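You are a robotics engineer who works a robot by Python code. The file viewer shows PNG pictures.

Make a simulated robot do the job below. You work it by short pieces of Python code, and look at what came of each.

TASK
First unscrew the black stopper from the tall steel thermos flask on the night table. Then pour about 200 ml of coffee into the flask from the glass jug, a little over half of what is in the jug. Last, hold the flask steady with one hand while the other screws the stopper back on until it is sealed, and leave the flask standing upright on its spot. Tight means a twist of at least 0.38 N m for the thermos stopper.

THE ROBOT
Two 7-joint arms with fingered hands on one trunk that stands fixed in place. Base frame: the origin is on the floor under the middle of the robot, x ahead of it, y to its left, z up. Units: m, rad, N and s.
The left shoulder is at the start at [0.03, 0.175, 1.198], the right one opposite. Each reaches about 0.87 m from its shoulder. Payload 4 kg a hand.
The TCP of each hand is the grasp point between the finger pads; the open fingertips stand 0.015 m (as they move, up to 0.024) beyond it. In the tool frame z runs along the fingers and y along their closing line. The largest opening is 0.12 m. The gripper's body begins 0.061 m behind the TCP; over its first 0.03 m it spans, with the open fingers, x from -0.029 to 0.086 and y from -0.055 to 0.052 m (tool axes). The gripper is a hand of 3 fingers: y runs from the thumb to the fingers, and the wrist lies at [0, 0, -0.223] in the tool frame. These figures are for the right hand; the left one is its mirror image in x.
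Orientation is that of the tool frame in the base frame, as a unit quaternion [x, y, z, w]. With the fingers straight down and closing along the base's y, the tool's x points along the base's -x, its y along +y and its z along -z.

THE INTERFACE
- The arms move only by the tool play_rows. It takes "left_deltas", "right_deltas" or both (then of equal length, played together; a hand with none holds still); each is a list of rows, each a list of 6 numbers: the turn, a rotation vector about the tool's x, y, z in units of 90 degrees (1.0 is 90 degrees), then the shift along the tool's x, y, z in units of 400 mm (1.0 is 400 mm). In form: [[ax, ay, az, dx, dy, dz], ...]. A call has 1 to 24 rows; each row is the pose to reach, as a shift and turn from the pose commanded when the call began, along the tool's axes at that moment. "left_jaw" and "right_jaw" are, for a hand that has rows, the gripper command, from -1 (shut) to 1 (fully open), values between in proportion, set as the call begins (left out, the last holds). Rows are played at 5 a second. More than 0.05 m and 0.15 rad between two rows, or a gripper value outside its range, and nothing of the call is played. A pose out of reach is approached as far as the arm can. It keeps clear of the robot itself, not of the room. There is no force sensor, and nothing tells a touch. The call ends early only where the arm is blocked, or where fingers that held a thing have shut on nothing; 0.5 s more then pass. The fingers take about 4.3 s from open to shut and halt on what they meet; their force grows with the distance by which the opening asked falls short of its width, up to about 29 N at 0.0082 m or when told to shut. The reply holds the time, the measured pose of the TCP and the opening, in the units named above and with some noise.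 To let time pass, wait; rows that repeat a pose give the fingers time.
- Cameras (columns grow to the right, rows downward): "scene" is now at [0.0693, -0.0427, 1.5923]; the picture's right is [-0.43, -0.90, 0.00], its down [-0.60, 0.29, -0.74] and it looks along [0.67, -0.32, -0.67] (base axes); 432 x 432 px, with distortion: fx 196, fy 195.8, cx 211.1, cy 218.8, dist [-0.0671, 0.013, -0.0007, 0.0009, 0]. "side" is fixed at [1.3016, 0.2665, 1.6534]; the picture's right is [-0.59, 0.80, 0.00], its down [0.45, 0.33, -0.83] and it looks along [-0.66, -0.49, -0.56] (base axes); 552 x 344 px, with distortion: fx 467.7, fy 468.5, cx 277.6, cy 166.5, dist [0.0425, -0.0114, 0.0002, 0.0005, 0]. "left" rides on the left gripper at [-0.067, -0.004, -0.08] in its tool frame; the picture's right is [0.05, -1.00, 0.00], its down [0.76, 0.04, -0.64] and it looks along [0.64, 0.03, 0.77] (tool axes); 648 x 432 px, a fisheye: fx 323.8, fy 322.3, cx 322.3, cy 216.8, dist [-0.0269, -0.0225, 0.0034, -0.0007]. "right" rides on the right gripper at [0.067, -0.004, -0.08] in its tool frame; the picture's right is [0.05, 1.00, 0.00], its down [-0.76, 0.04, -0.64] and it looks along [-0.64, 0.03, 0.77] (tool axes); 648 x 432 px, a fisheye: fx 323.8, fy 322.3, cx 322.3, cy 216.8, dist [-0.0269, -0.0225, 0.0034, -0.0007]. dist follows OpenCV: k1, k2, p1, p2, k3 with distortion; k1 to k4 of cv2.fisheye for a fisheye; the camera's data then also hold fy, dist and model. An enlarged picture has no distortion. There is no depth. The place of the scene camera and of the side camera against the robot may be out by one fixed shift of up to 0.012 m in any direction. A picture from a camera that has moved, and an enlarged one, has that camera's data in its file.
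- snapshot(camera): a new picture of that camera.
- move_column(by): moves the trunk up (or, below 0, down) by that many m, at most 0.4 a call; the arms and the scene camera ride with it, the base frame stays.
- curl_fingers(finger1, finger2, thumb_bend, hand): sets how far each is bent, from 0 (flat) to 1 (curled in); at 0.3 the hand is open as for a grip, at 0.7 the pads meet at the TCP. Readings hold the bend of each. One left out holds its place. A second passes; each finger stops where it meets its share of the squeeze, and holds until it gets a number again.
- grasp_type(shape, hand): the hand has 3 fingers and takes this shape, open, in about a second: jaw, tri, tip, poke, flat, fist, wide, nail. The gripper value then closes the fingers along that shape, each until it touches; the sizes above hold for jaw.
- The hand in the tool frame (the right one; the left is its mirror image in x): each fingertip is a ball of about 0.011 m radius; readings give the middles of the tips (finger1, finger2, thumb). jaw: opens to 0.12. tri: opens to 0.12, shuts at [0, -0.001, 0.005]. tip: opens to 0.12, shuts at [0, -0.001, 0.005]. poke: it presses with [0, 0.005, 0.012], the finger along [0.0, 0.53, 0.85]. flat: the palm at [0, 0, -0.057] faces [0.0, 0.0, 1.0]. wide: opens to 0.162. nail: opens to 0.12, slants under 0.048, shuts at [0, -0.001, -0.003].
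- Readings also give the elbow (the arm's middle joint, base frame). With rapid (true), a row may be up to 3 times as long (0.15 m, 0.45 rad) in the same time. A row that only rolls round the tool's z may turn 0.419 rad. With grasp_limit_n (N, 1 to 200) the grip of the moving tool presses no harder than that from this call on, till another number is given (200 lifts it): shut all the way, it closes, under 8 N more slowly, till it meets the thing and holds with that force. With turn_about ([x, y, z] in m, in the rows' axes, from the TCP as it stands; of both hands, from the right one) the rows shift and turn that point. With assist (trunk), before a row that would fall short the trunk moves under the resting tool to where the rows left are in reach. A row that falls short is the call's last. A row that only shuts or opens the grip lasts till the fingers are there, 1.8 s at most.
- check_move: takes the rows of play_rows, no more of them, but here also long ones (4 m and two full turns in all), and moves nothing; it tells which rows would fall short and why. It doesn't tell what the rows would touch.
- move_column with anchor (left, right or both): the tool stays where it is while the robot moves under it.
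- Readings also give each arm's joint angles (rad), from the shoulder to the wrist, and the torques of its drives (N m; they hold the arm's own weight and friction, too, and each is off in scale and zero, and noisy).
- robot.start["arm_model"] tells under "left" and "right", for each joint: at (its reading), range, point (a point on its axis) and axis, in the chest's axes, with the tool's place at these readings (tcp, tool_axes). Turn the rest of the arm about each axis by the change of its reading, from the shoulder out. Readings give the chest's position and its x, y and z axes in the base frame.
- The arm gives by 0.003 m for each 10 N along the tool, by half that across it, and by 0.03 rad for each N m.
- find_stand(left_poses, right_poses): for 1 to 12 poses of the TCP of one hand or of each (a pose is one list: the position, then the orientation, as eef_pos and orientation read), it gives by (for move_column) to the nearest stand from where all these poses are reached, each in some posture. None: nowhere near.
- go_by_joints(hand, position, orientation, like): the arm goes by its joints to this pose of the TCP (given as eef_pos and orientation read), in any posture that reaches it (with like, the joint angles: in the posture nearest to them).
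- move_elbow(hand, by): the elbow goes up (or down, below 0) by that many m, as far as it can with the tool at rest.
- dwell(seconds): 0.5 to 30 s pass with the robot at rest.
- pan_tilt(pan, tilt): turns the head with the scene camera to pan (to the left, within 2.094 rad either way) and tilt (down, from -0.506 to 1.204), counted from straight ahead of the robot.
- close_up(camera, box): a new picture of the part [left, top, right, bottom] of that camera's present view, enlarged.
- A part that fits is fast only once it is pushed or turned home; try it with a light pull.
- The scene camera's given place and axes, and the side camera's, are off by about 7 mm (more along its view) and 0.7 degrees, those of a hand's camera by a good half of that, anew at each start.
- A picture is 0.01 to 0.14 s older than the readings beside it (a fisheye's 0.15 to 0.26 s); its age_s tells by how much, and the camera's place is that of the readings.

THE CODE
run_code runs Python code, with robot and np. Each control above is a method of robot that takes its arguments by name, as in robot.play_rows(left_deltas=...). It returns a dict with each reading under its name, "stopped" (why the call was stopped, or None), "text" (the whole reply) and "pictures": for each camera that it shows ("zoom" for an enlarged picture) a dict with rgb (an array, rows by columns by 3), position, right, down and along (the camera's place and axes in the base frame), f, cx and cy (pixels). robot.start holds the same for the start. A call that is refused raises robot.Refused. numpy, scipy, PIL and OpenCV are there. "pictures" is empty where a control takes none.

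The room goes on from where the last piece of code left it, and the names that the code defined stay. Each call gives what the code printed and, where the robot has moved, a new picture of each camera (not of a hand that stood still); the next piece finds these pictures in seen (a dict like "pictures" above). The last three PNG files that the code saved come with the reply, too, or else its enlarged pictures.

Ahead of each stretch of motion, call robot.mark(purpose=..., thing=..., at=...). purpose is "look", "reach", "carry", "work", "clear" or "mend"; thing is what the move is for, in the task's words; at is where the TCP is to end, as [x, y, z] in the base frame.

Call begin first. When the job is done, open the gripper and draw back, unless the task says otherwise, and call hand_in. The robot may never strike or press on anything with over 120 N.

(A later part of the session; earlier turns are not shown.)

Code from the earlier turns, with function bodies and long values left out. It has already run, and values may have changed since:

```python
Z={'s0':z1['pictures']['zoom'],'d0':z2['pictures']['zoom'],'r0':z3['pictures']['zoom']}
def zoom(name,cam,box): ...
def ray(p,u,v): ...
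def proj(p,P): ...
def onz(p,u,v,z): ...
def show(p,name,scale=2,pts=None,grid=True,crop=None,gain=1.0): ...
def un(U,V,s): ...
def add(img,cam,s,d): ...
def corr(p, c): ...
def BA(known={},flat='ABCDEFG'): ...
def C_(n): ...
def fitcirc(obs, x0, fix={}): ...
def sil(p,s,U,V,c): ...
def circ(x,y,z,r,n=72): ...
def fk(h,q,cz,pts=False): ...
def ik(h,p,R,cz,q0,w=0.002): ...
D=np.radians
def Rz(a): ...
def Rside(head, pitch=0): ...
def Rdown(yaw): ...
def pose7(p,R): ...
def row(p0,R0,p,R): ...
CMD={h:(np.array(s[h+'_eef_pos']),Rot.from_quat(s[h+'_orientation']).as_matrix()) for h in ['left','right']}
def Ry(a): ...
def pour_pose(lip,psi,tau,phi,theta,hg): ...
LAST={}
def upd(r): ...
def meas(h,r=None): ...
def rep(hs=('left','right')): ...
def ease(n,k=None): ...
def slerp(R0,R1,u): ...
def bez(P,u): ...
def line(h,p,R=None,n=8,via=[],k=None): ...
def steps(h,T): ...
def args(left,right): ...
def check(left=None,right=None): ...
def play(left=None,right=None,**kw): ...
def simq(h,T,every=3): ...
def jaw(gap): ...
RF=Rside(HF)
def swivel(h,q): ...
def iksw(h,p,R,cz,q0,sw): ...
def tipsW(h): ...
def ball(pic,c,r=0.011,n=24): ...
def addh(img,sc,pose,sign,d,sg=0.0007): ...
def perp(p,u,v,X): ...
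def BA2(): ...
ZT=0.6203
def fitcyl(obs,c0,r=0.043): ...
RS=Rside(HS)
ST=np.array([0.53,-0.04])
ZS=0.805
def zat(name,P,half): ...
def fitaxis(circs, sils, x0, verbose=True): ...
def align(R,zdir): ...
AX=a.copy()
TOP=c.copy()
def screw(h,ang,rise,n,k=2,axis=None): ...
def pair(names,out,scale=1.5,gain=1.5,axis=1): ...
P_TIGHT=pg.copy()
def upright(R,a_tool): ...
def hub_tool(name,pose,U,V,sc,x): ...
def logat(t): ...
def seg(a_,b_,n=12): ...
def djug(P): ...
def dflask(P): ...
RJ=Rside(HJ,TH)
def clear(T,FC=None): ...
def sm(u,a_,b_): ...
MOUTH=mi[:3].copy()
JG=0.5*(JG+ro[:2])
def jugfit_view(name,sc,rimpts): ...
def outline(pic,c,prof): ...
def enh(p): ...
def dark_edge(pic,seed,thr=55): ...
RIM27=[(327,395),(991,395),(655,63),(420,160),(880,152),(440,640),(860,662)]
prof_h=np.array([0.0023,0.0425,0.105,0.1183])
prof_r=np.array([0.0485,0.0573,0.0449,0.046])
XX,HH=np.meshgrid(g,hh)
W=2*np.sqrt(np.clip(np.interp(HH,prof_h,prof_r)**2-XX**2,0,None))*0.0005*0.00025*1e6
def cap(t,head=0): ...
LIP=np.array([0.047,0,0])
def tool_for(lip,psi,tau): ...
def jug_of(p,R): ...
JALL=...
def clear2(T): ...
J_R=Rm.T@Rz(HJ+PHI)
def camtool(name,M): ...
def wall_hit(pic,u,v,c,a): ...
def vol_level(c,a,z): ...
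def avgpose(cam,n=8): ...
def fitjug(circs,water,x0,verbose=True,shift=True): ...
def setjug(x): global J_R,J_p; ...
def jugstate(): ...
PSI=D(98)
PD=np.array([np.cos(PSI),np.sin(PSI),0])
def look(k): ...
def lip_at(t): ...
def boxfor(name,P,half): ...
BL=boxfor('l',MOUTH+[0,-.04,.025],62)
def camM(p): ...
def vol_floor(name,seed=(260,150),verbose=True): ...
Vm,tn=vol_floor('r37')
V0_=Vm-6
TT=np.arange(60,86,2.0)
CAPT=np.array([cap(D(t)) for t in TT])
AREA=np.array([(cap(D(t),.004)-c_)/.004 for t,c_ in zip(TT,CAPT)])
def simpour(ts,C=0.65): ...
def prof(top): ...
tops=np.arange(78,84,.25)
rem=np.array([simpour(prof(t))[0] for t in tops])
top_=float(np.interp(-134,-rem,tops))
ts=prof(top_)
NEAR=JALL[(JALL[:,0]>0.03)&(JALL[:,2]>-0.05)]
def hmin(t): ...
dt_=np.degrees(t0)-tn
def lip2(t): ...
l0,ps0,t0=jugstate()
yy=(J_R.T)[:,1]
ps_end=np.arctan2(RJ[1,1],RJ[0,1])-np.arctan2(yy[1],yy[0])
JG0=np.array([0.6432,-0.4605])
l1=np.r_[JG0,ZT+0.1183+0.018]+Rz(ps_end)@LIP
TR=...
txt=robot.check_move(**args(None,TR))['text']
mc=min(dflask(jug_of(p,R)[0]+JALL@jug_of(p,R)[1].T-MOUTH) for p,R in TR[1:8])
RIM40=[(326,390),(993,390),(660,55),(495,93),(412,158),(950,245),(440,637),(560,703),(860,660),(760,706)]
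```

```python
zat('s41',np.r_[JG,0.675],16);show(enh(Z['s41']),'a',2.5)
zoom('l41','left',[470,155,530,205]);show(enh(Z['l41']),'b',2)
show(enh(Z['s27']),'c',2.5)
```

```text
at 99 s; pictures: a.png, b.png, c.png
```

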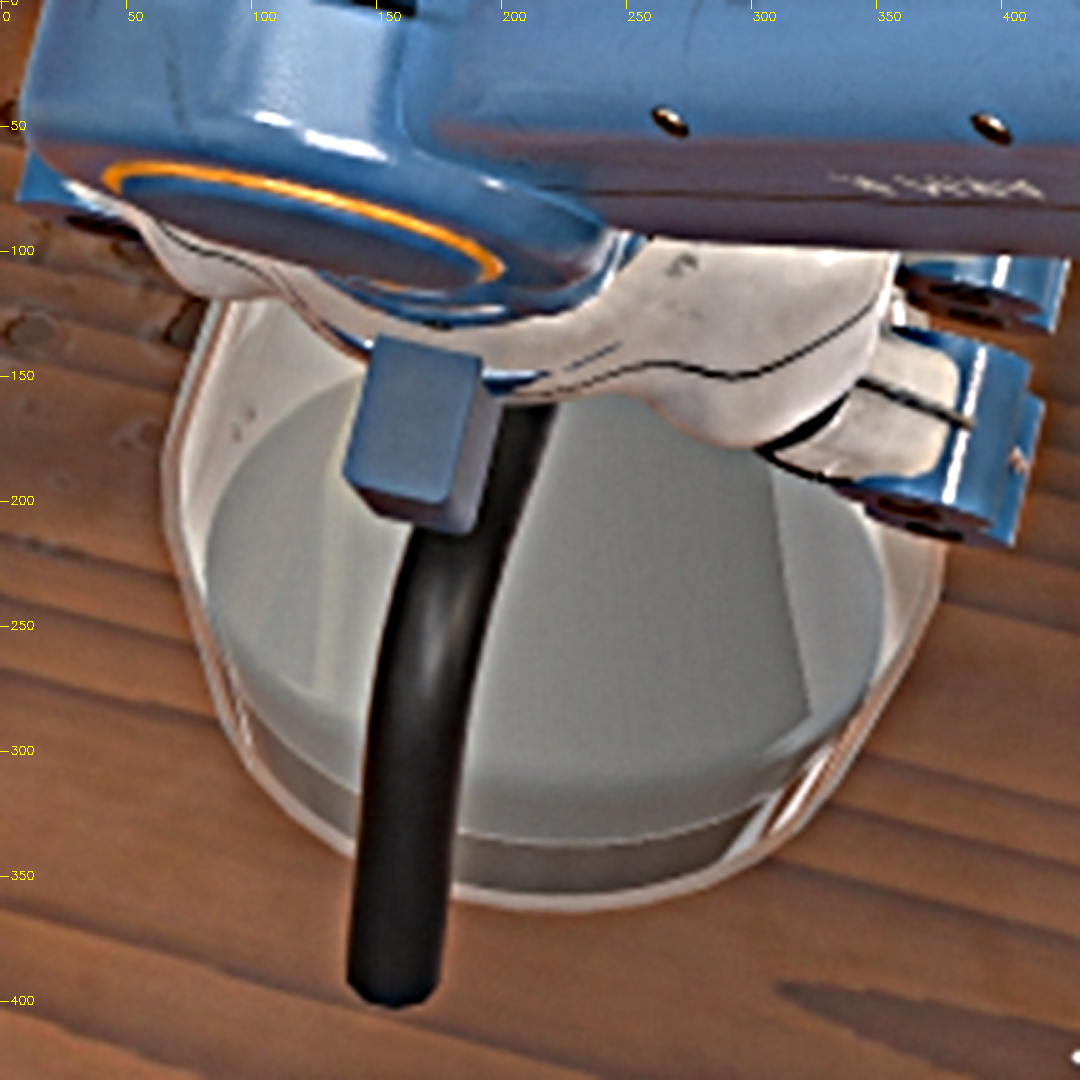

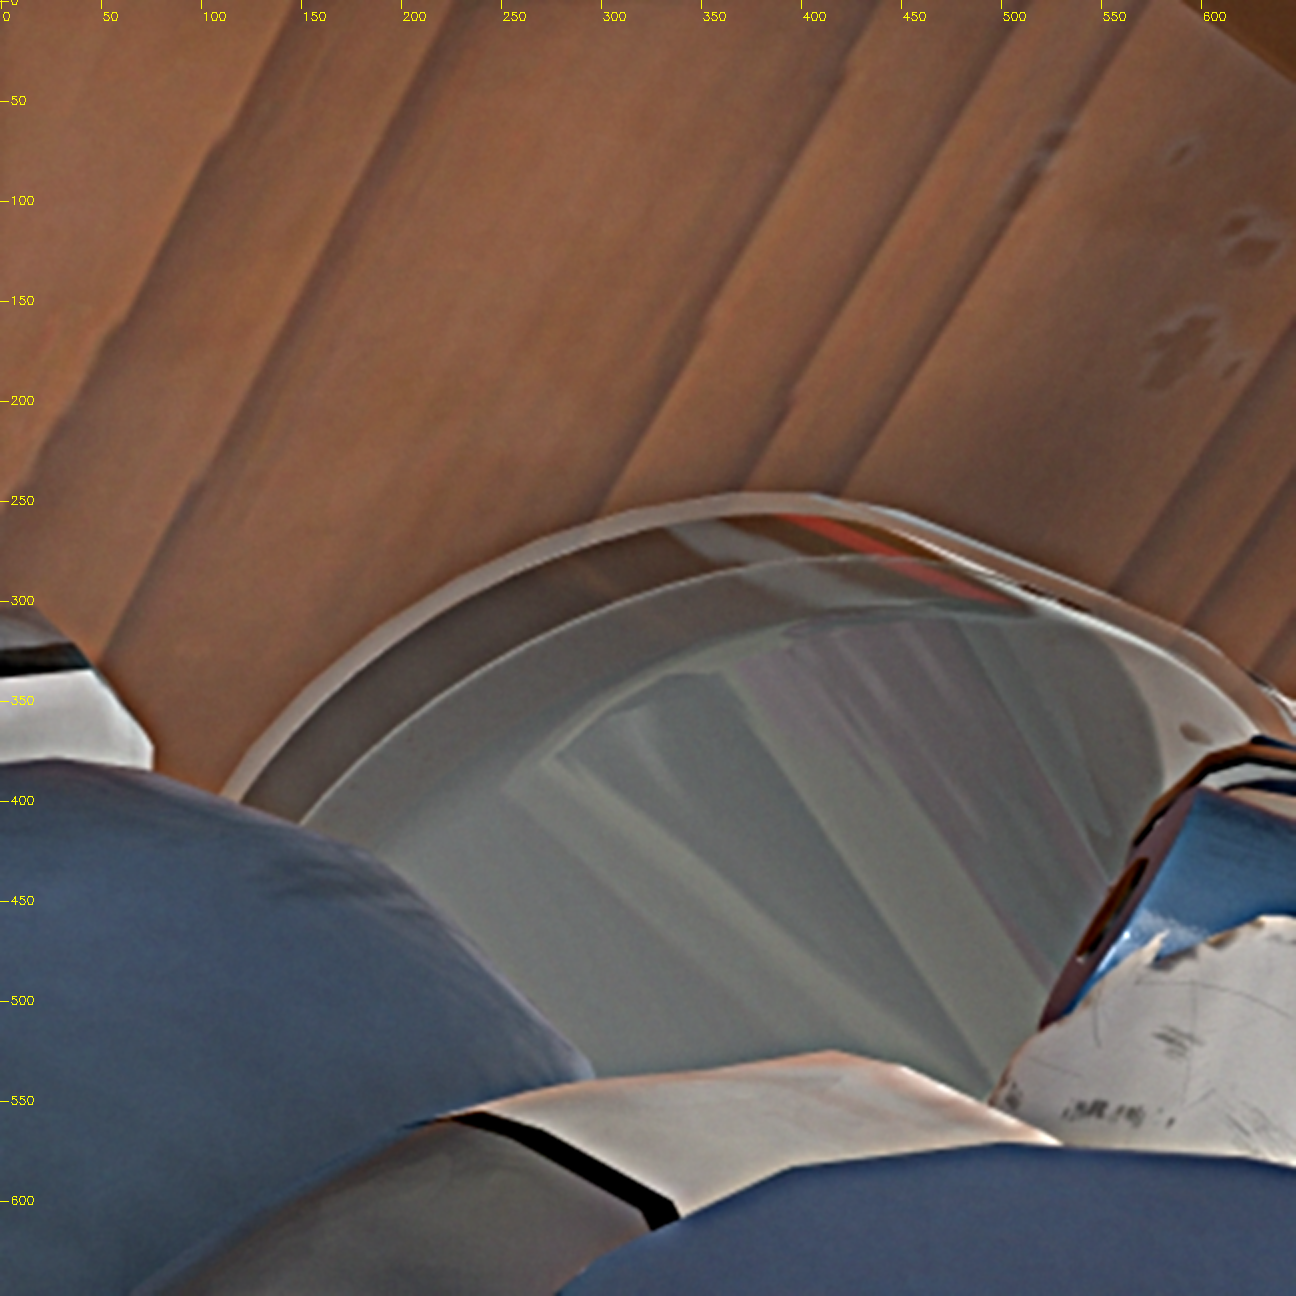

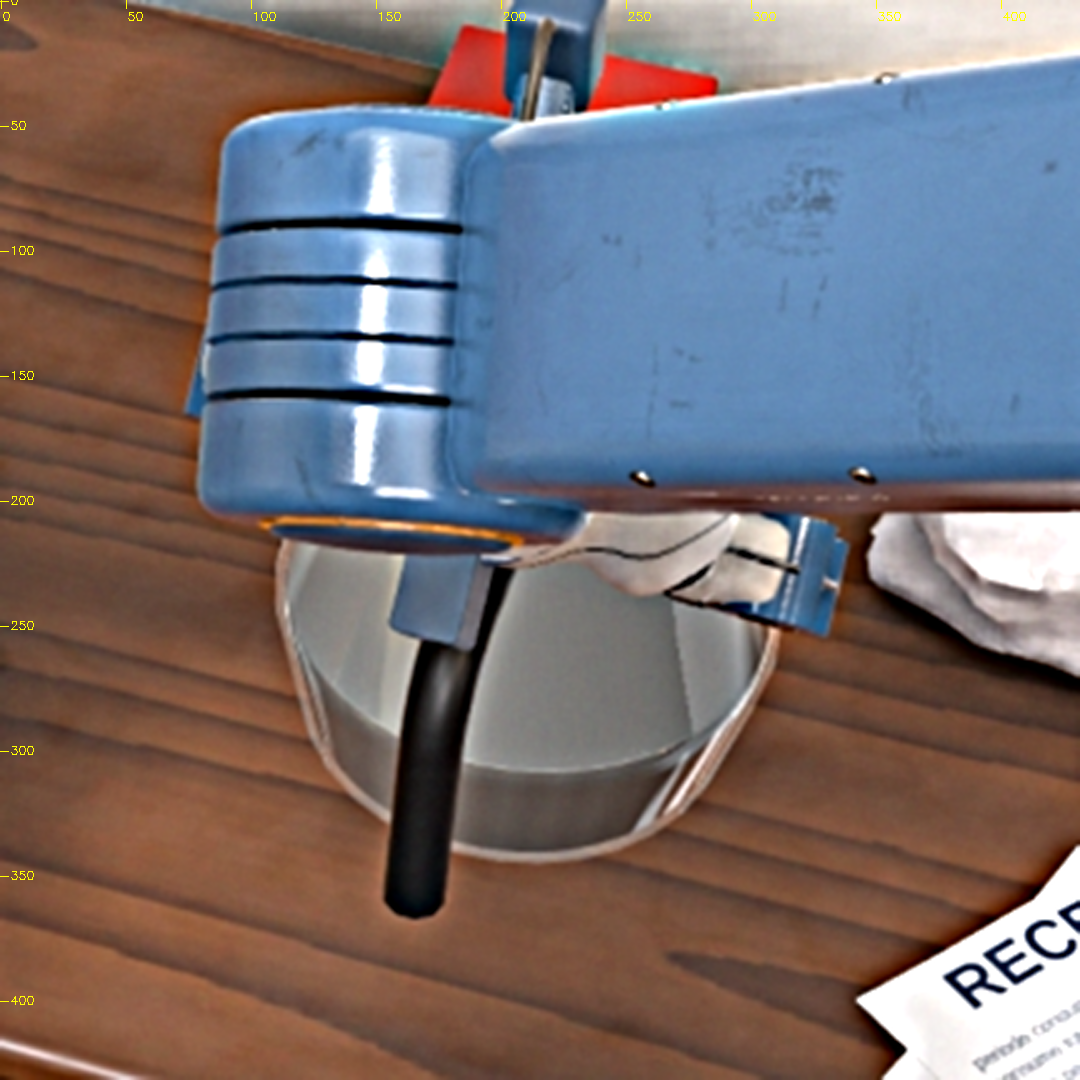

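```python
p0,R0=CMD['right']
TR=line('right',p0-[0,0,0.0195],None,6,k=3)
robot.mark(purpose='carry',thing='glass jug',at=[float(x) for x in TR[-1][0]])
r=play(None,TR);rep(['right'])
FL2=MOUTH[:2].copy();JB=np.r_[JG0,ZT]
p0,R0=CMD['right'];g2=np.r_[FL2,0.806]+0.002*RF[:,2]
TRn=[(bez([p0,p0-0.10*R0[:,2],p0-0.17*R0[:,2],g2-0.21*RF[:,2]+[0,0,0.01],g2-0.13*RF[:,2],g2-0.07*RF[:,2],g2],u),slerp(R0,RF,sm(u,0.06,0.78))) for u in ease(24,4)]
clear(TRn,FL2);check(None,TRn)
```

```text
t 100.5 stopped None chest [0.0006, -0.0013, 0.9978]
right [ 0.6379 -0.4556  0.7143] err [-0.0003 -0.0006  0.0017] rot [-0.0014  0.0005  0.0038] gap 0.0905 
   q [0.675, 1.089, 0.517, 1.297, 1.246, -0.78, 0.031] tq [-4.58, -27.18, 7.85, -4.99, -1.36, -0.09, -0.1] 
   tips [[0.0155, 0.0554, 0.0052], [-0.0148, 0.0579, 0.0045], [-0.0004, -0.0548, 0.0035]] [0.4, 0.38, 0.41]
0 [ 0.637 -0.453  0.715] flask 0.042 jug 0.002 handle 0.016
1 [ 0.632 -0.448  0.724] flask 0.041 jug 0.007 handle 0.024
2 [ 0.624 -0.44   0.738] flask 0.039 jug 0.013 handle 0.038
3 [ 0.615 -0.429  0.755] flask 0.039 jug 0.021 handle 0.054
4 [ 0.604 -0.415  0.772] flask 0.040 jug 0.036 handle 0.057
5 [ 0.596 -0.401  0.786] flask 0.044 jug 0.048 handle 0.060
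6 [ 0.588 -0.387  0.797] flask 0.050 jug 0.058 handle 0.061
7 [ 0.583 -0.372  0.805] flask 0.057 jug 0.065 handle 0.062
8 [ 0.581 -0.358  0.811] flask 0.064 jug 0.070 handle 0.061
9 [ 0.58  -0.345  0.814] flask 0.072 jug 0.072 handle 0.060
10 [ 0.583 -0.334  0.816] flask 0.078 jug 0.071 handle 0.057
11 [ 0.588 -0.324  0.816] flask 0.081 jug 0.069 handle 0.055
12 [ 0.596 -0.316  0.815] flask 0.083 jug 0.066 handle 0.054
13 [ 0.606 -0.31   0.813] flask 0.081 jug 0.063 handle 0.056
14 [ 0.619 -0.306  0.812] flask 0.076 jug 0.059 handle 0.059
15 [ 0.634 -0.305  0.81 ] flask 0.068 jug 0.056 handle 0.063
16 [ 0.651 -0.305  0.809] flask 0.058 jug 0.054 handle 0.068
17 [ 0.668 -0.307  0.807] flask 0.046 jug 0.053 handle 0.073
18 [ 0.687 -0.31   0.807] flask 0.033 jug 0.054 handle 0.077
19 [ 0.706 -0.314  0.806] flask 0.024 jug 0.057 handle 0.077
20 [ 0.723 -0.318  0.806] flask 0.018 jug 0.060 handle 0.078
21 [ 0.736 -0.321  0.806] flask 0.012 jug 0.064 handle 0.082
22 [ 0.743 -0.323  0.806] flask 0.008 jug 0.066 handle 0.084
23 [ 0.746 -0.323  0.806] flask 0.006 jug 0.067 handle 0.085
right steps (np.float64(0.0241), 0.1102)
every row is in reach
right fingertips at the last pose, as now bent (base frame): [[0.738, -0.379, 0.822], [0.738, -0.381, 0.791], [0.761, -0.27, 0.806]]
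at 101 s; pictures: scene, right, side
```

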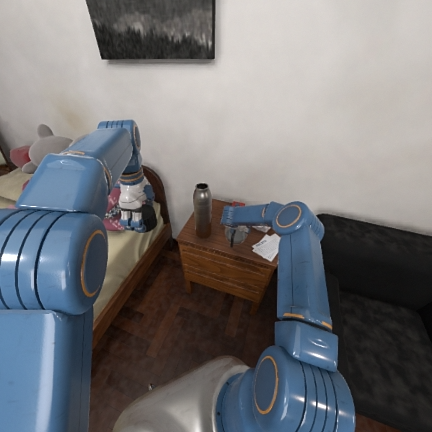

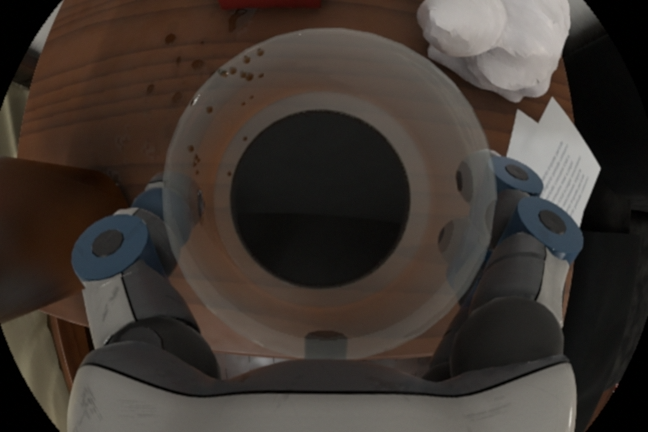

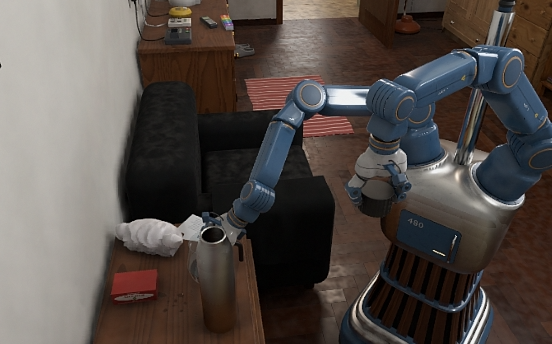

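```python
p0,R0=CMD['right']
robot.mark(purpose='clear',thing='glass jug',at=[float(x) for x in p0])
r=play(None,[(p0-[0,0,0.0007],R0)]*4,right_jaw=jaw(0.113));rep(['right'])
assert LAST['right_finger_gap']>0.106
p0,R0=CMD['right']
TRn=[(bez([p0,p0-0.08*R0[:,2],p0-0.14*R0[:,2],g2-0.16*RF[:,2]+[0,0,0.01],g2-0.10*RF[:,2],g2-0.05*RF[:,2],g2],u),slerp(R0,RF,sm(u,0.08,0.8))) for u in ease(21,4)]
clear(TRn[::2],FL2);print(steps('right',TRn))
txt=robot.check_move(**args(None,TRn))['text'];print(txt)
if 'every row' in txt:
    robot.mark(purpose='reach',thing='thermos flask',at=[float(x) for x in g2])
    r=play(None,TRn);rep(['right'])
```

```text
t 102.9 stopped None chest [0.0005, -0.0012, 0.9977]
right [ 0.6375 -0.4549  0.712 ] err [-0.0007  0.0001  0.0001] rot [-0.0056  0.0002  0.0029] gap 0.1128 
   q [0.674, 1.094, 0.515, 1.292, 1.244, -0.778, 0.031] tq [-4.58, -24.65, 7.15, -4.73, -0.91, -0.1, -0.09] 
   tips [[0.0153, 0.0674, 0.0056], [-0.0149, 0.0666, 0.005], [-0.0002, -0.0688, 0.0027]] [0.32, 0.32, 0.33]
0 [ 0.637 -0.453  0.715] flask 0.042 jug 0.001 handle 0.015
1 [ 0.625 -0.441  0.736] flask 0.039 jug 0.012 handle 0.036
2 [ 0.609 -0.415  0.768] flask 0.036 jug 0.030 handle 0.052
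3 [ 0.601 -0.384  0.792] flask 0.038 jug 0.043 handle 0.049
4 [ 0.605 -0.352  0.804] flask 0.045 jug 0.048 handle 0.043
5 [ 0.621 -0.328  0.809] flask 0.052 jug 0.048 handle 0.047
6 [ 0.646 -0.314  0.809] flask 0.051 jug 0.049 handle 0.062
7 [ 0.677 -0.311  0.807] flask 0.039 jug 0.052 handle 0.075
8 [ 0.711 -0.316  0.806] flask 0.022 jug 0.058 handle 0.077
9 [ 0.737 -0.321  0.806] flask 0.011 jug 0.064 handle 0.082
10 [ 0.746 -0.323  0.806] flask 0.006 jug 0.067 handle 0.085
(np.float64(0.0229), 0.1295)
every row is in reach
right fingertips at the last pose, as now bent (base frame): [[0.736, -0.39, 0.821], [0.736, -0.39, 0.791], [0.764, -0.258, 0.806]]
t 107.3 stopped None chest [0.0006, -0.0011, 0.9975]
right [ 0.7452 -0.3221  0.8062] err [-0.0007  0.0013  0.0002] rot [ 0.0019  0.0041 -0.0041] gap 0.1128 
   q [0.592, 1.257, 0.468, 1.363, -0.274, -1.004, 0.942] tq [-4.69, -23.76, 8.04, -4.22, -0.94, -1.42, -0.11] 
   tips [[0.0153, 0.0674, 0.0056], [-0.0149, 0.0666, 0.005], [-0.0002, -0.0688, 0.0027]] [0.32, 0.32, 0.33]
at 107 s; pictures: scene, right, side
```

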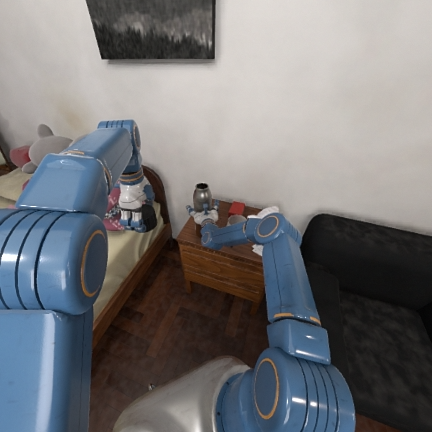

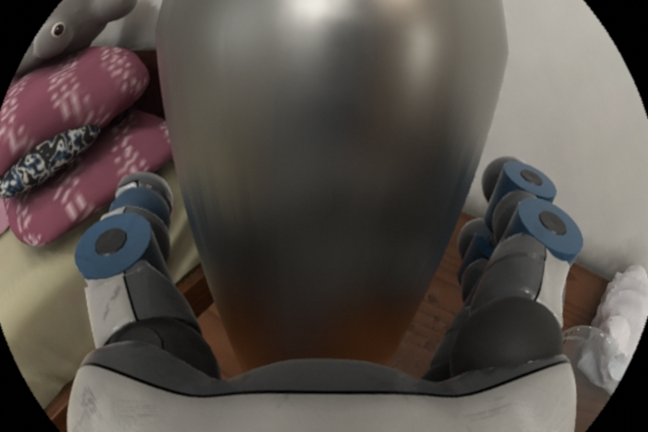

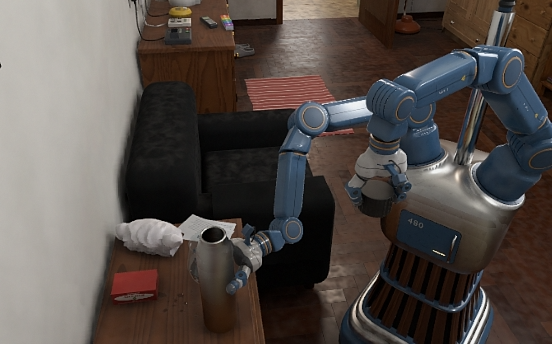

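```python
p0,R0=CMD['right'];g3=p0+0.003*RF[:,2]
r=play(None,[(g3,RF),(g3,RF)],right_jaw=-1);rep(['right'])
if LAST['right_finger_gap']>0.079:
    r=play(None,[CMD['right']]*5);rep(['right'])
assert 0.07<LAST['right_finger_gap']<0.081
Z['r42']=robot.snapshot(camera='right')['pictures']['right'];show(Z['r42'],'a',1)
p0,R0=CMD['right'];pe=np.r_[ST,ZS]
TR=[(bez([p0,p0+[0,0,0.035],p0+[0,0,0.06],pe+[0.05,-0.07,0.05],pe],u),slerp(R0,RS,u**2.2)) for u in ease(22,6)]
check(None,TR)
```

```text
t 108.2 stopped None chest [0.0005, -0.0011, 0.9975]
right [ 0.7499 -0.3243  0.806 ] err [ 0.001  -0.0002  0.    ] rot [ 0.0002  0.0014 -0.0027] gap 0.0962 
   q [0.59, 1.262, 0.468, 1.346, -0.276, -0.993, 0.944] tq [-4.71, -24.43, 7.98, -3.8, -0.98, -1.58, -0.11] 
   tips [[0.0148, 0.058, 0.0055], [-0.0151, 0.0588, 0.0045], [-0.0004, -0.0603, 0.0034]] [0.38, 0.38, 0.38]
t 109.6 stopped None chest [0.0006, -0.001, 0.9975]
right [ 0.7497 -0.3234  0.8051] err [ 0.0008  0.0007 -0.0009] rot [ 0.0019  0.0041 -0.0041] gap 0.0753 
   q [0.588, 1.262, 0.468, 1.346, -0.274, -0.993, 0.944] tq [-3.67, -24.43, 7.1, -4.02, -0.65, -1.73, -0.11] 
   tips [[0.0152, 0.0483, 0.0047], [-0.0147, 0.0487, 0.0047], [0.0, -0.0516, 0.0033]] [0.45, 0.45, 0.45]
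right steps (np.float64(0.038), 0.0858)
every row is in reach
right fingertips at the last pose, as now bent (base frame): [[0.562, -0.077, 0.82], [0.562, -0.077, 0.79], [0.504, 0.003, 0.805]]
at 110 s; pictures: scene, right, side, a.png
```

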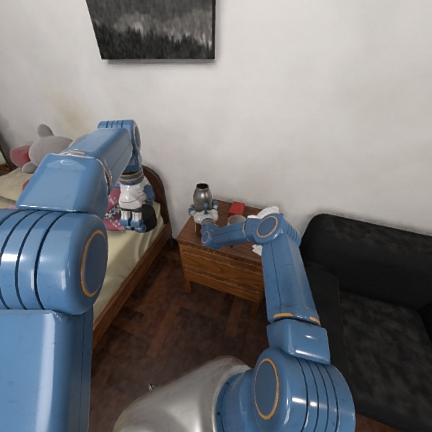

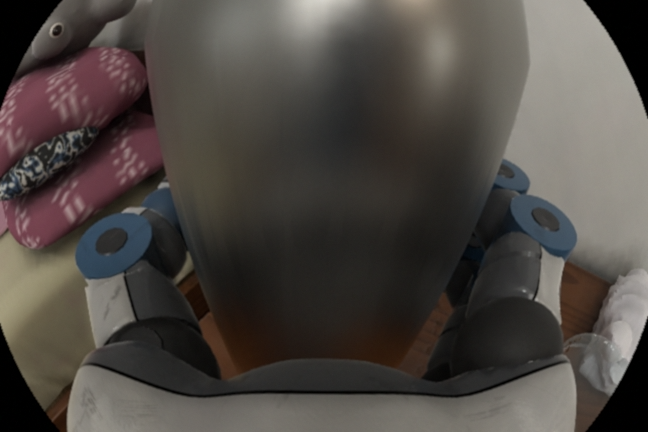

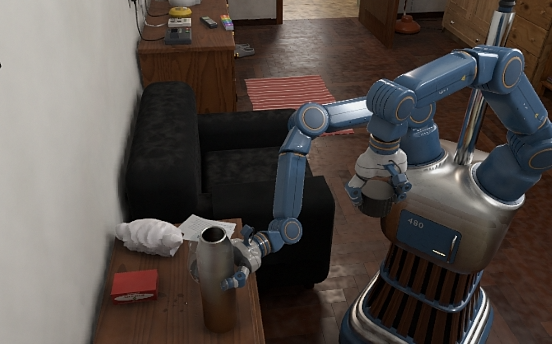

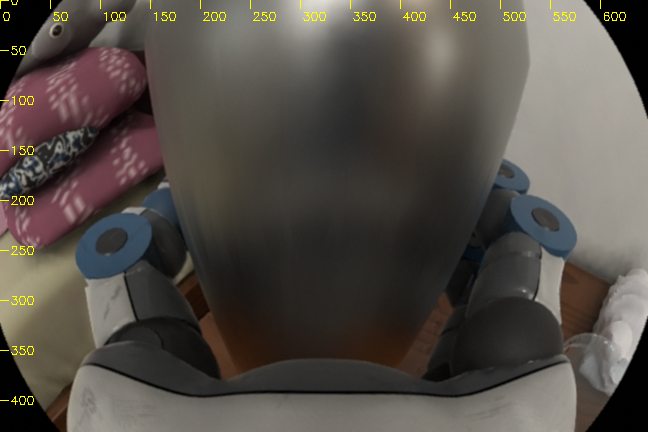

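```python
robot.mark(purpose='carry',thing='thermos flask',at=[float(x) for x in pe])
r=play(None,TR);rep()
Z['l43']=robot.snapshot(camera='left')['pictures']['left'];Z['r43']=robot.snapshot(camera='right')['pictures']['right']
show(zat('d43',TOP+[0,0,.01],34),'a',2.5,gain=1.5);show(zat('s43',TOP+[0,0,.01],36),'b',2.5,gain=1.5);show(Z['l43'],'c',2,gain=1.5)
for n_ in ['d16','d43','s16','s43']: print(n_,Z[n_]['f'],Z[n_]['cx'],Z[n_]['cy'],Z[n_]['position'])
```

```text
t 114.3 stopped None chest [0.0009, -0.0012, 0.9974]
left [ 0.5211 -0.0432  1.0265] err [-0.0015 -0.0006  0.0014] rot [ 0.0017 -0.0004 -0.0027] gap 0.0611 
   q [-0.86, 0.883, -0.688, 1.04, 0.176, 1.47, 2.845] tq [-5.58, -13.94, -0.58, -4.32, 0.07, 0.08, 0.11] 
   tips [[-0.0152, 0.0403, 0.0052], [0.0144, 0.0397, 0.0049], [0.0004, -0.0446, 0.0021]] [0.51, 0.5, 0.48]
right [ 0.5298 -0.0401  0.8038] err [-0.0002 -0.0001 -0.0012] rot [0.0014 0.0049 0.0009] gap 0.0744 
   q [0.588, 1.157, 0.415, 2.14, -0.866, -1.138, 0.944] tq [-4.47, -21.71, 12.4, -0.23, -2.38, -3.26, -0.05] 
   tips [[0.0152, 0.0483, 0.0047], [-0.0147, 0.0487, 0.0047], [0.0001, -0.0497, 0.0032]] [0.45, 0.45, 0.45]
d16 2382.7 -200.5 -93.0 [1.3016 0.2665 1.6534]
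d43 2382.7 -200.5 -93.0 [1.3016 0.2665 1.6534]
s16 1138.1 601.6 118.9 [ 0.07   -0.0427  1.3929]
s43 1136.8 600.9 124.9 [ 0.0701 -0.0427  1.3922]
at 114 s; pictures: scene, right, side, a.png, b.png, c.png
```

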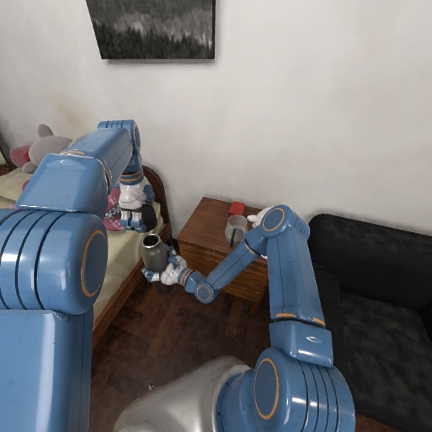

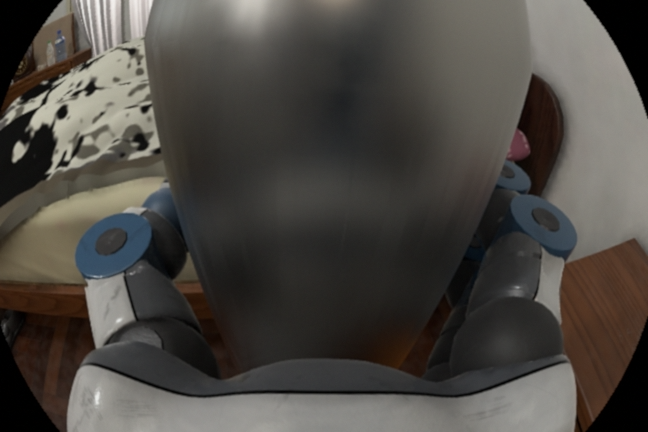

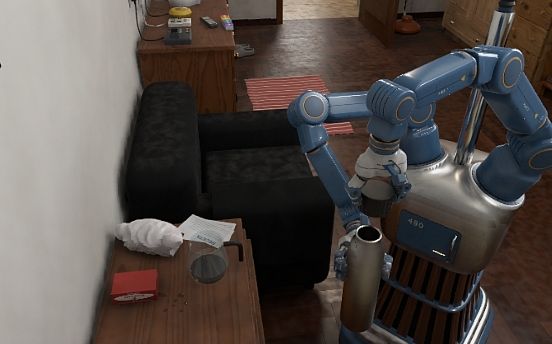

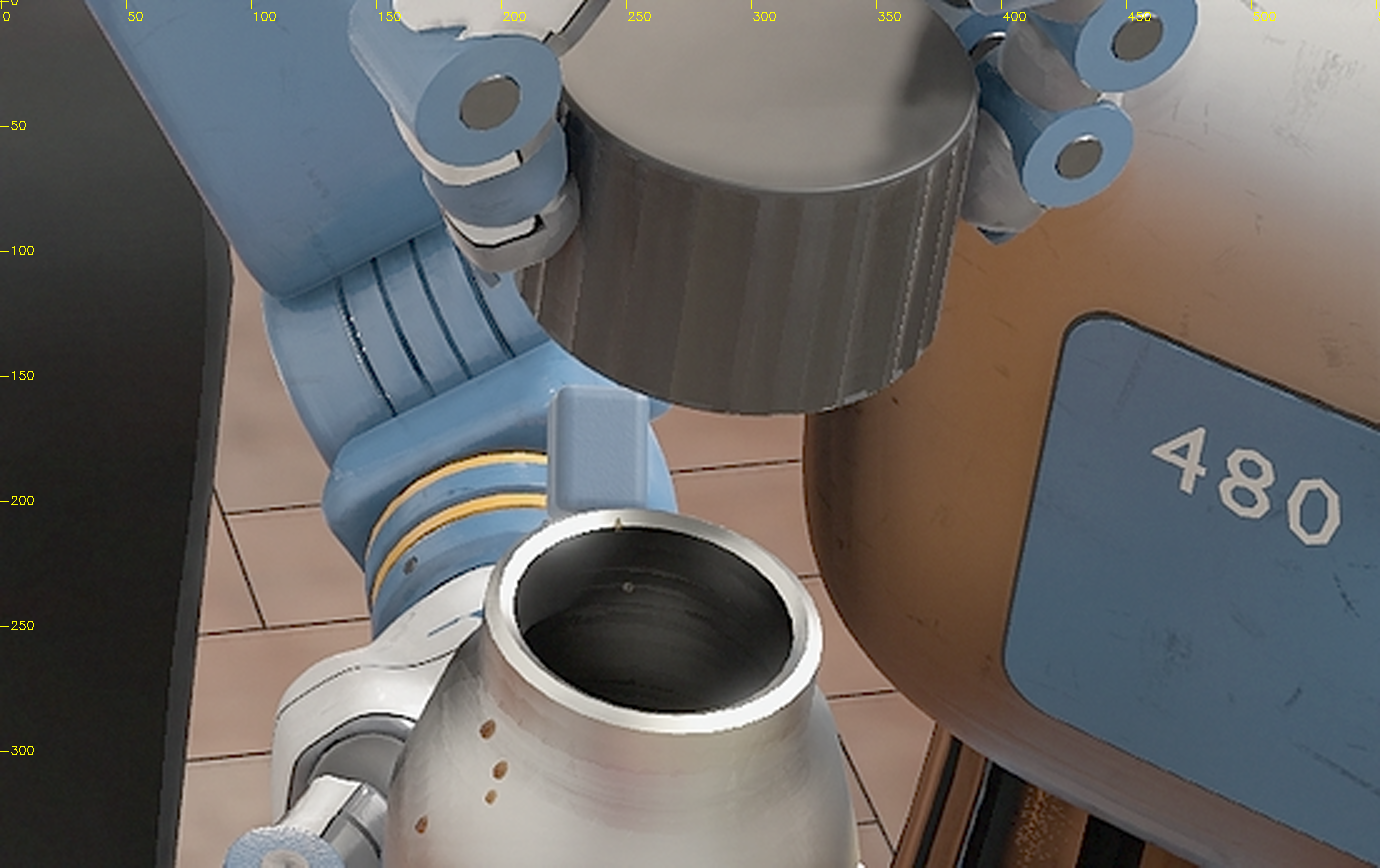

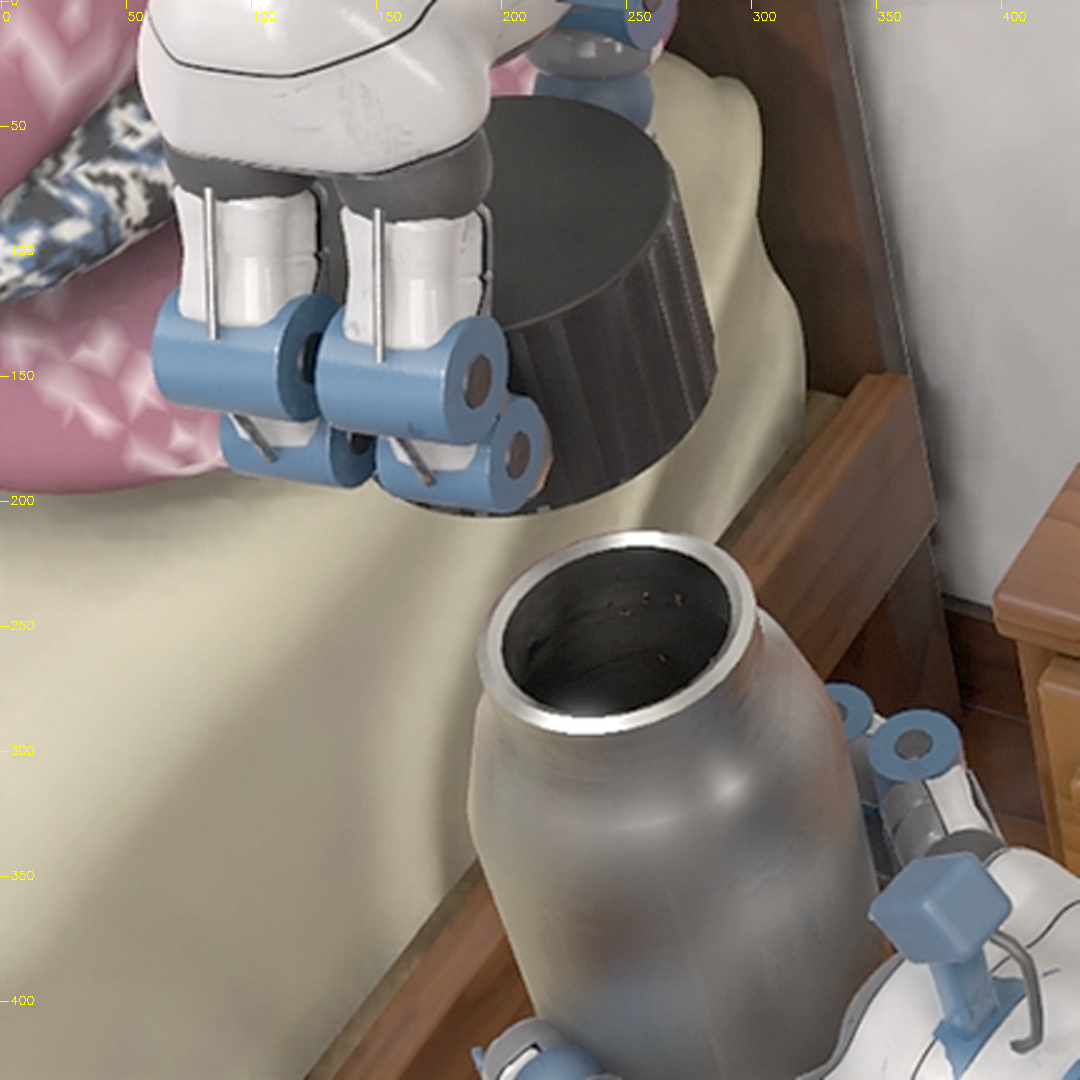

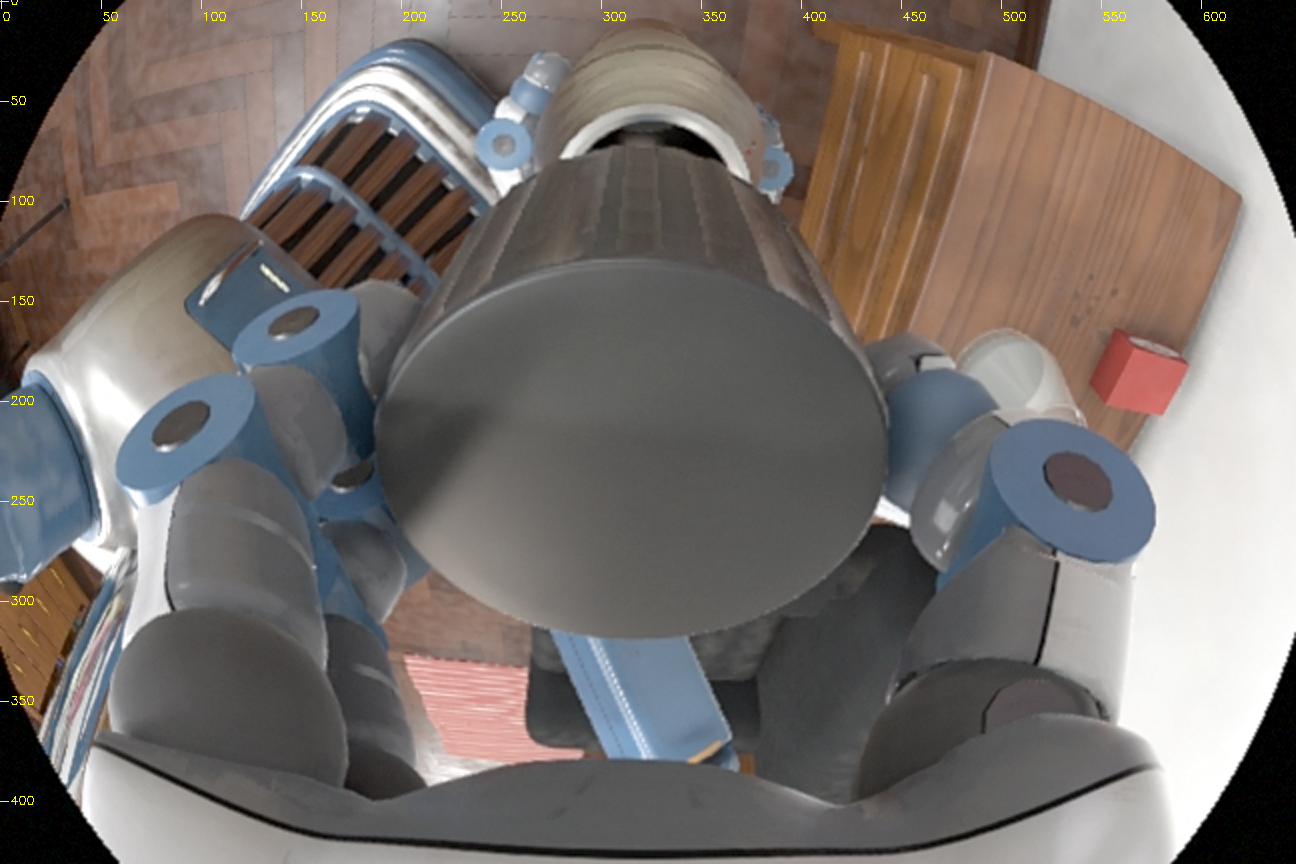

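```python
m16=fitcirc([(C_('d16'),2.5,[(523,600),(802,636),(635,528),(690,712)]),(C_('s16'),2.5,[(502,650),(734,605),(640,541),(595,713)]),(C_('l16'),2,[(640,122),(573,155),(712,160)])],[.524,-.042,.92,.024])[0]
m43=fitcirc([(C_('d43'),2.5,[(514,601),(793,637),(626,527),(682,713)]),(C_('s43'),2.5,[(502,654),(732,609),(638,547),(593,718)]),(C_('l16'),2,[(650,121),(586,152),(724,165)])],[.524,-.042,.92,.024])[0]
dM=(m43-m16)[:3];print(dM)
PT2=P_TIGHT+dM+[0,0,0.0005]
p0,R0=CMD['left'];pe_=PT2+0.003*AX
TL=line('left',pe_,None,12,via=[pe_+0.05*AX,pe_+0.02*AX],k=4);check(TL)
robot.mark(purpose='carry',thing='black stopper',at=[float(x) for x in pe_])
r=play(TL,None);rep()
Z['l44']=robot.snapshot(camera='left')['pictures']['left']
zat('d44',TOP-[0,0,.04],30);zat('s44',TOP-[0,0,.04],36)
pair(['l14','l44'],'a',1.2);pair(['d14','d44'],'b',1.4);pair(['s14','s44'],'c',1.6)
```

```text
[ 0.0017 -0.001   0.0005]
left steps (np.float64(0.0127), 0.0)
every row is in reach
left fingertips at the last pose, as now bent (base frame): [[0.501, -0.008, 0.93], [0.484, -0.032, 0.93], [0.561, -0.068, 0.933]]
t 117.1 stopped None chest [0.0009, -0.0012, 0.9974]
left [ 0.5249 -0.0449  0.9407] err [-0.0004 -0.0016  0.0058] rot [-0.0117 -0.0006 -0.0046] gap 0.0615 
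   q [-0.843, 0.93, -0.663, 1.236, 0.206, 1.227, 2.815] tq [-2.75, -9.79, -0.68, -1.75, -0.36, 0.03, 0.09] 
   tips [[-0.0152, 0.0403, 0.0052], [0.0157, 0.0405, 0.0041], [0.0004, -0.0446, 0.0021]] [0.51, 0.51, 0.48]
right [ 0.5301 -0.0394  0.8022] err [ 0.0001  0.0006 -0.0028] rot [0.0054 0.0017 0.0013] gap 0.0744 
   q [0.59, 1.164, 0.414, 2.135, -0.873, -1.14, 0.946] tq [-5.52, -25.57, 18.4, -0.75, -3.95, -6.39, -0.15] 
   tips [[0.0127, 0.0487, 0.0036], [-0.0165, 0.0476, 0.005], [0.0001, -0.0497, 0.0032]] [0.45, 0.45, 0.45]
at 117 s; pictures: scene, right, left, side, a.png, b.png, c.png
```

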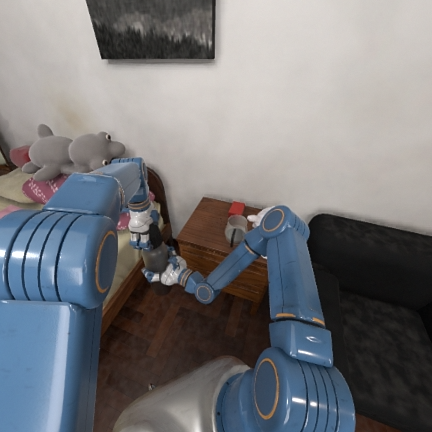

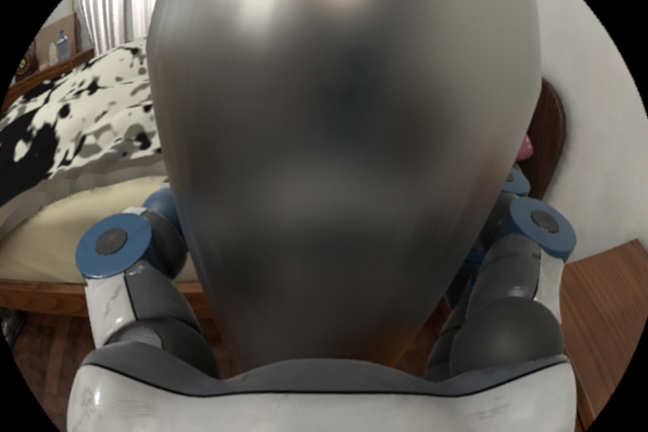

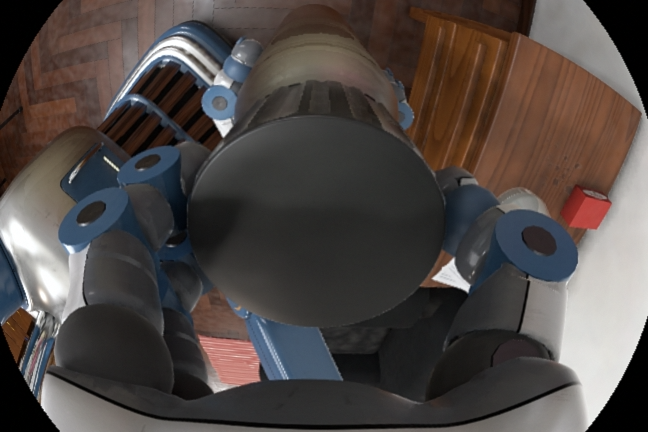

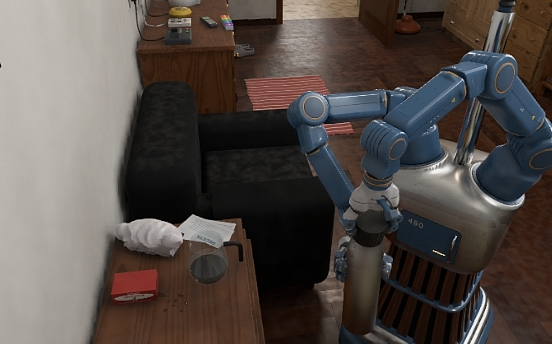

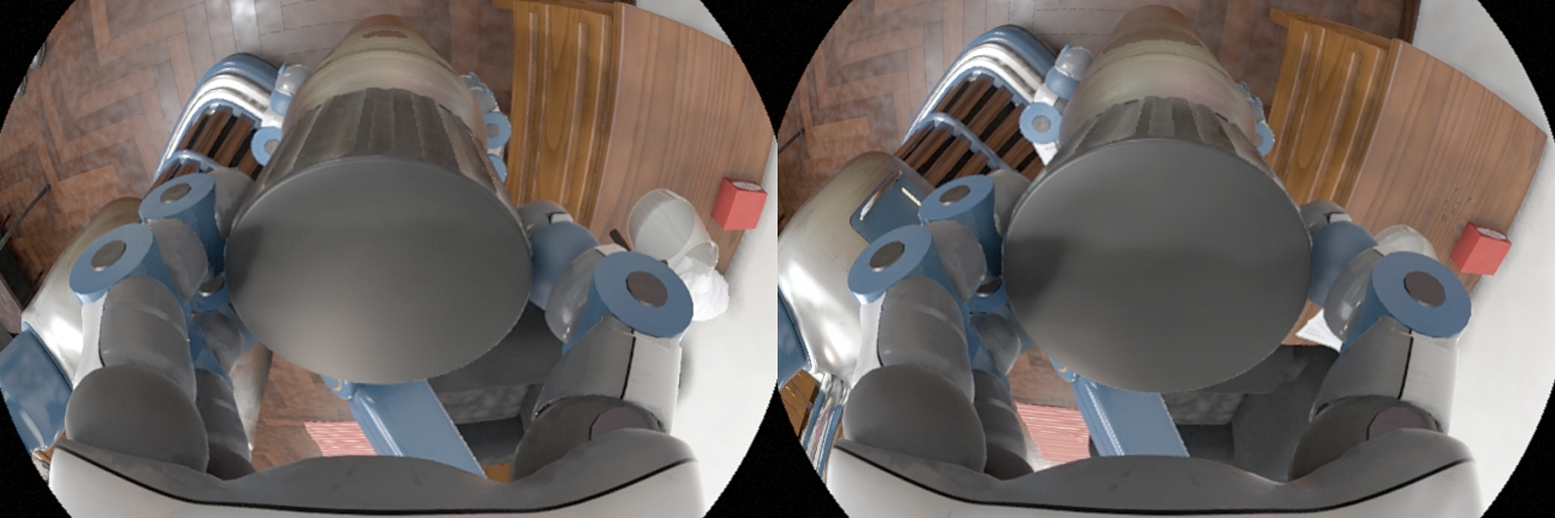

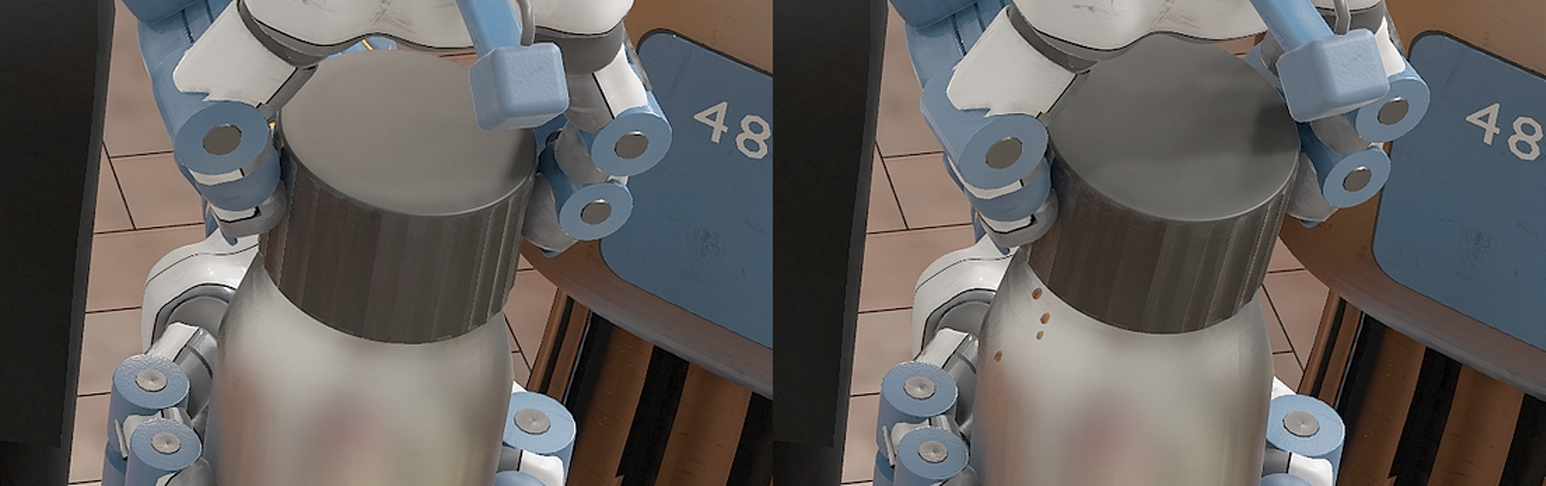

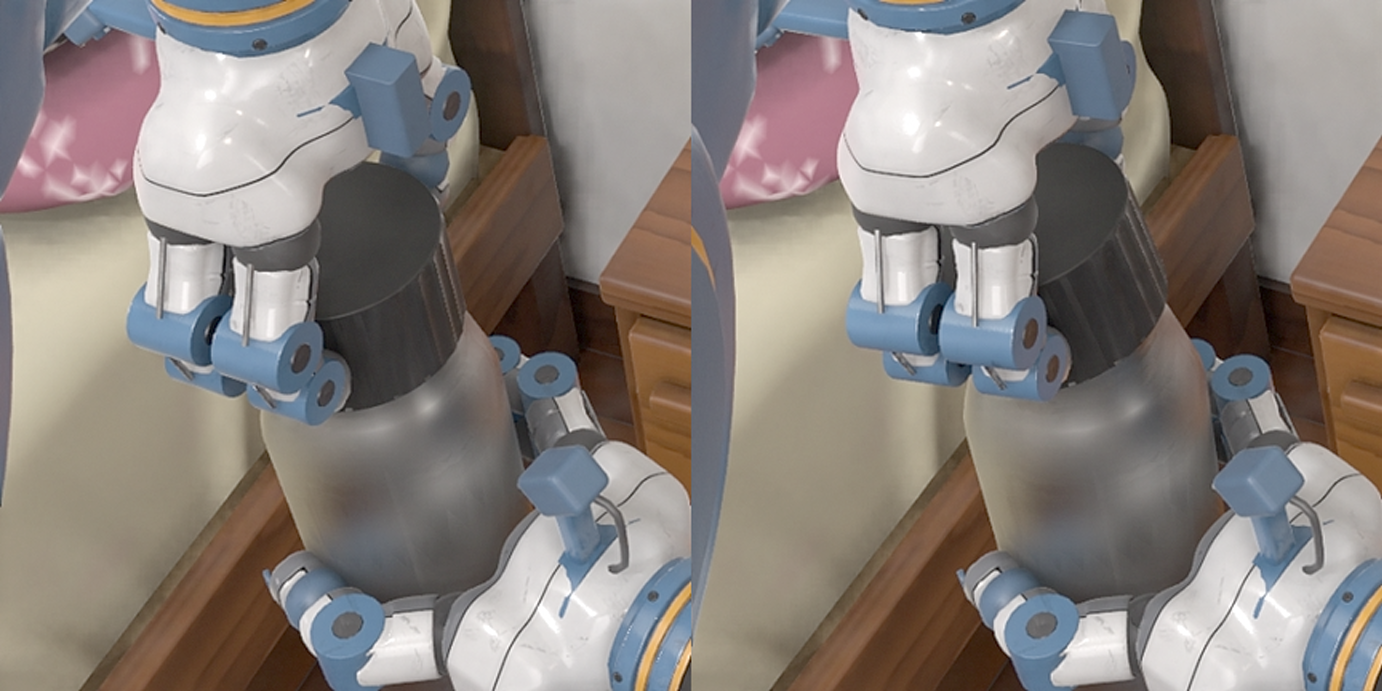

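```python
Z['r44']=robot.snapshot(camera='right')['pictures']['right'];M44=(meas('left'),meas('right'))
p0,R0=CMD['left']
TL=line('left',p0+0.075*AX,None,8,k=3)
robot.mark(purpose='mend',thing='black stopper',at=[float(x) for x in TL[-1][0]])
r=play(TL,None);rep()
Z['l45']=robot.snapshot(camera='left')['pictures']['left'];Z['r45']=robot.snapshot(camera='right')['pictures']['right']
show(zat('d45',TOP+[0,0,.025],34),'a',2.5,gain=1.5);show(zat('s45',TOP+[0,0,.01],36),'b',2.5,gain=1.5);show(Z['l45'],'c',2,gain=1.5)
```

```text
t 119.1 stopped None chest [0.0009, -0.0012, 0.9974]
left [ 0.5254 -0.0418  1.0108] err [0.0009 0.0018 0.0009] rot [ 0.0026  0.0023 -0.0027] gap 0.0613 
   q [-0.853, 0.894, -0.684, 1.07, 0.18, 1.429, 2.838] tq [-5.59, -13.83, -0.52, -4.4, 0.09, 0.05, 0.1] 
   tips [[-0.0152, 0.0403, 0.0052], [0.0163, 0.04, 0.0051], [0.0004, -0.0446, 0.0021]] [0.51, 0.5, 0.48]
right [ 0.5291 -0.0404  0.8044] err [-0.0009 -0.0004 -0.0006] rot [-0.0009  0.0027  0.0013] gap 0.0743 
   q [0.588, 1.155, 0.415, 2.14, -0.866, -1.136, 0.944] tq [-4.64, -20.88, 12.43, -0.04, -2.3, -3.38, -0.08] 
   tips [[0.014, 0.0494, 0.0039], [-0.0171, 0.0481, 0.0047], [0.0001, -0.0497, 0.0032]] [0.45, 0.45, 0.45]
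at 119 s; pictures: scene, right, left, side, a.png, b.png, c.png
```

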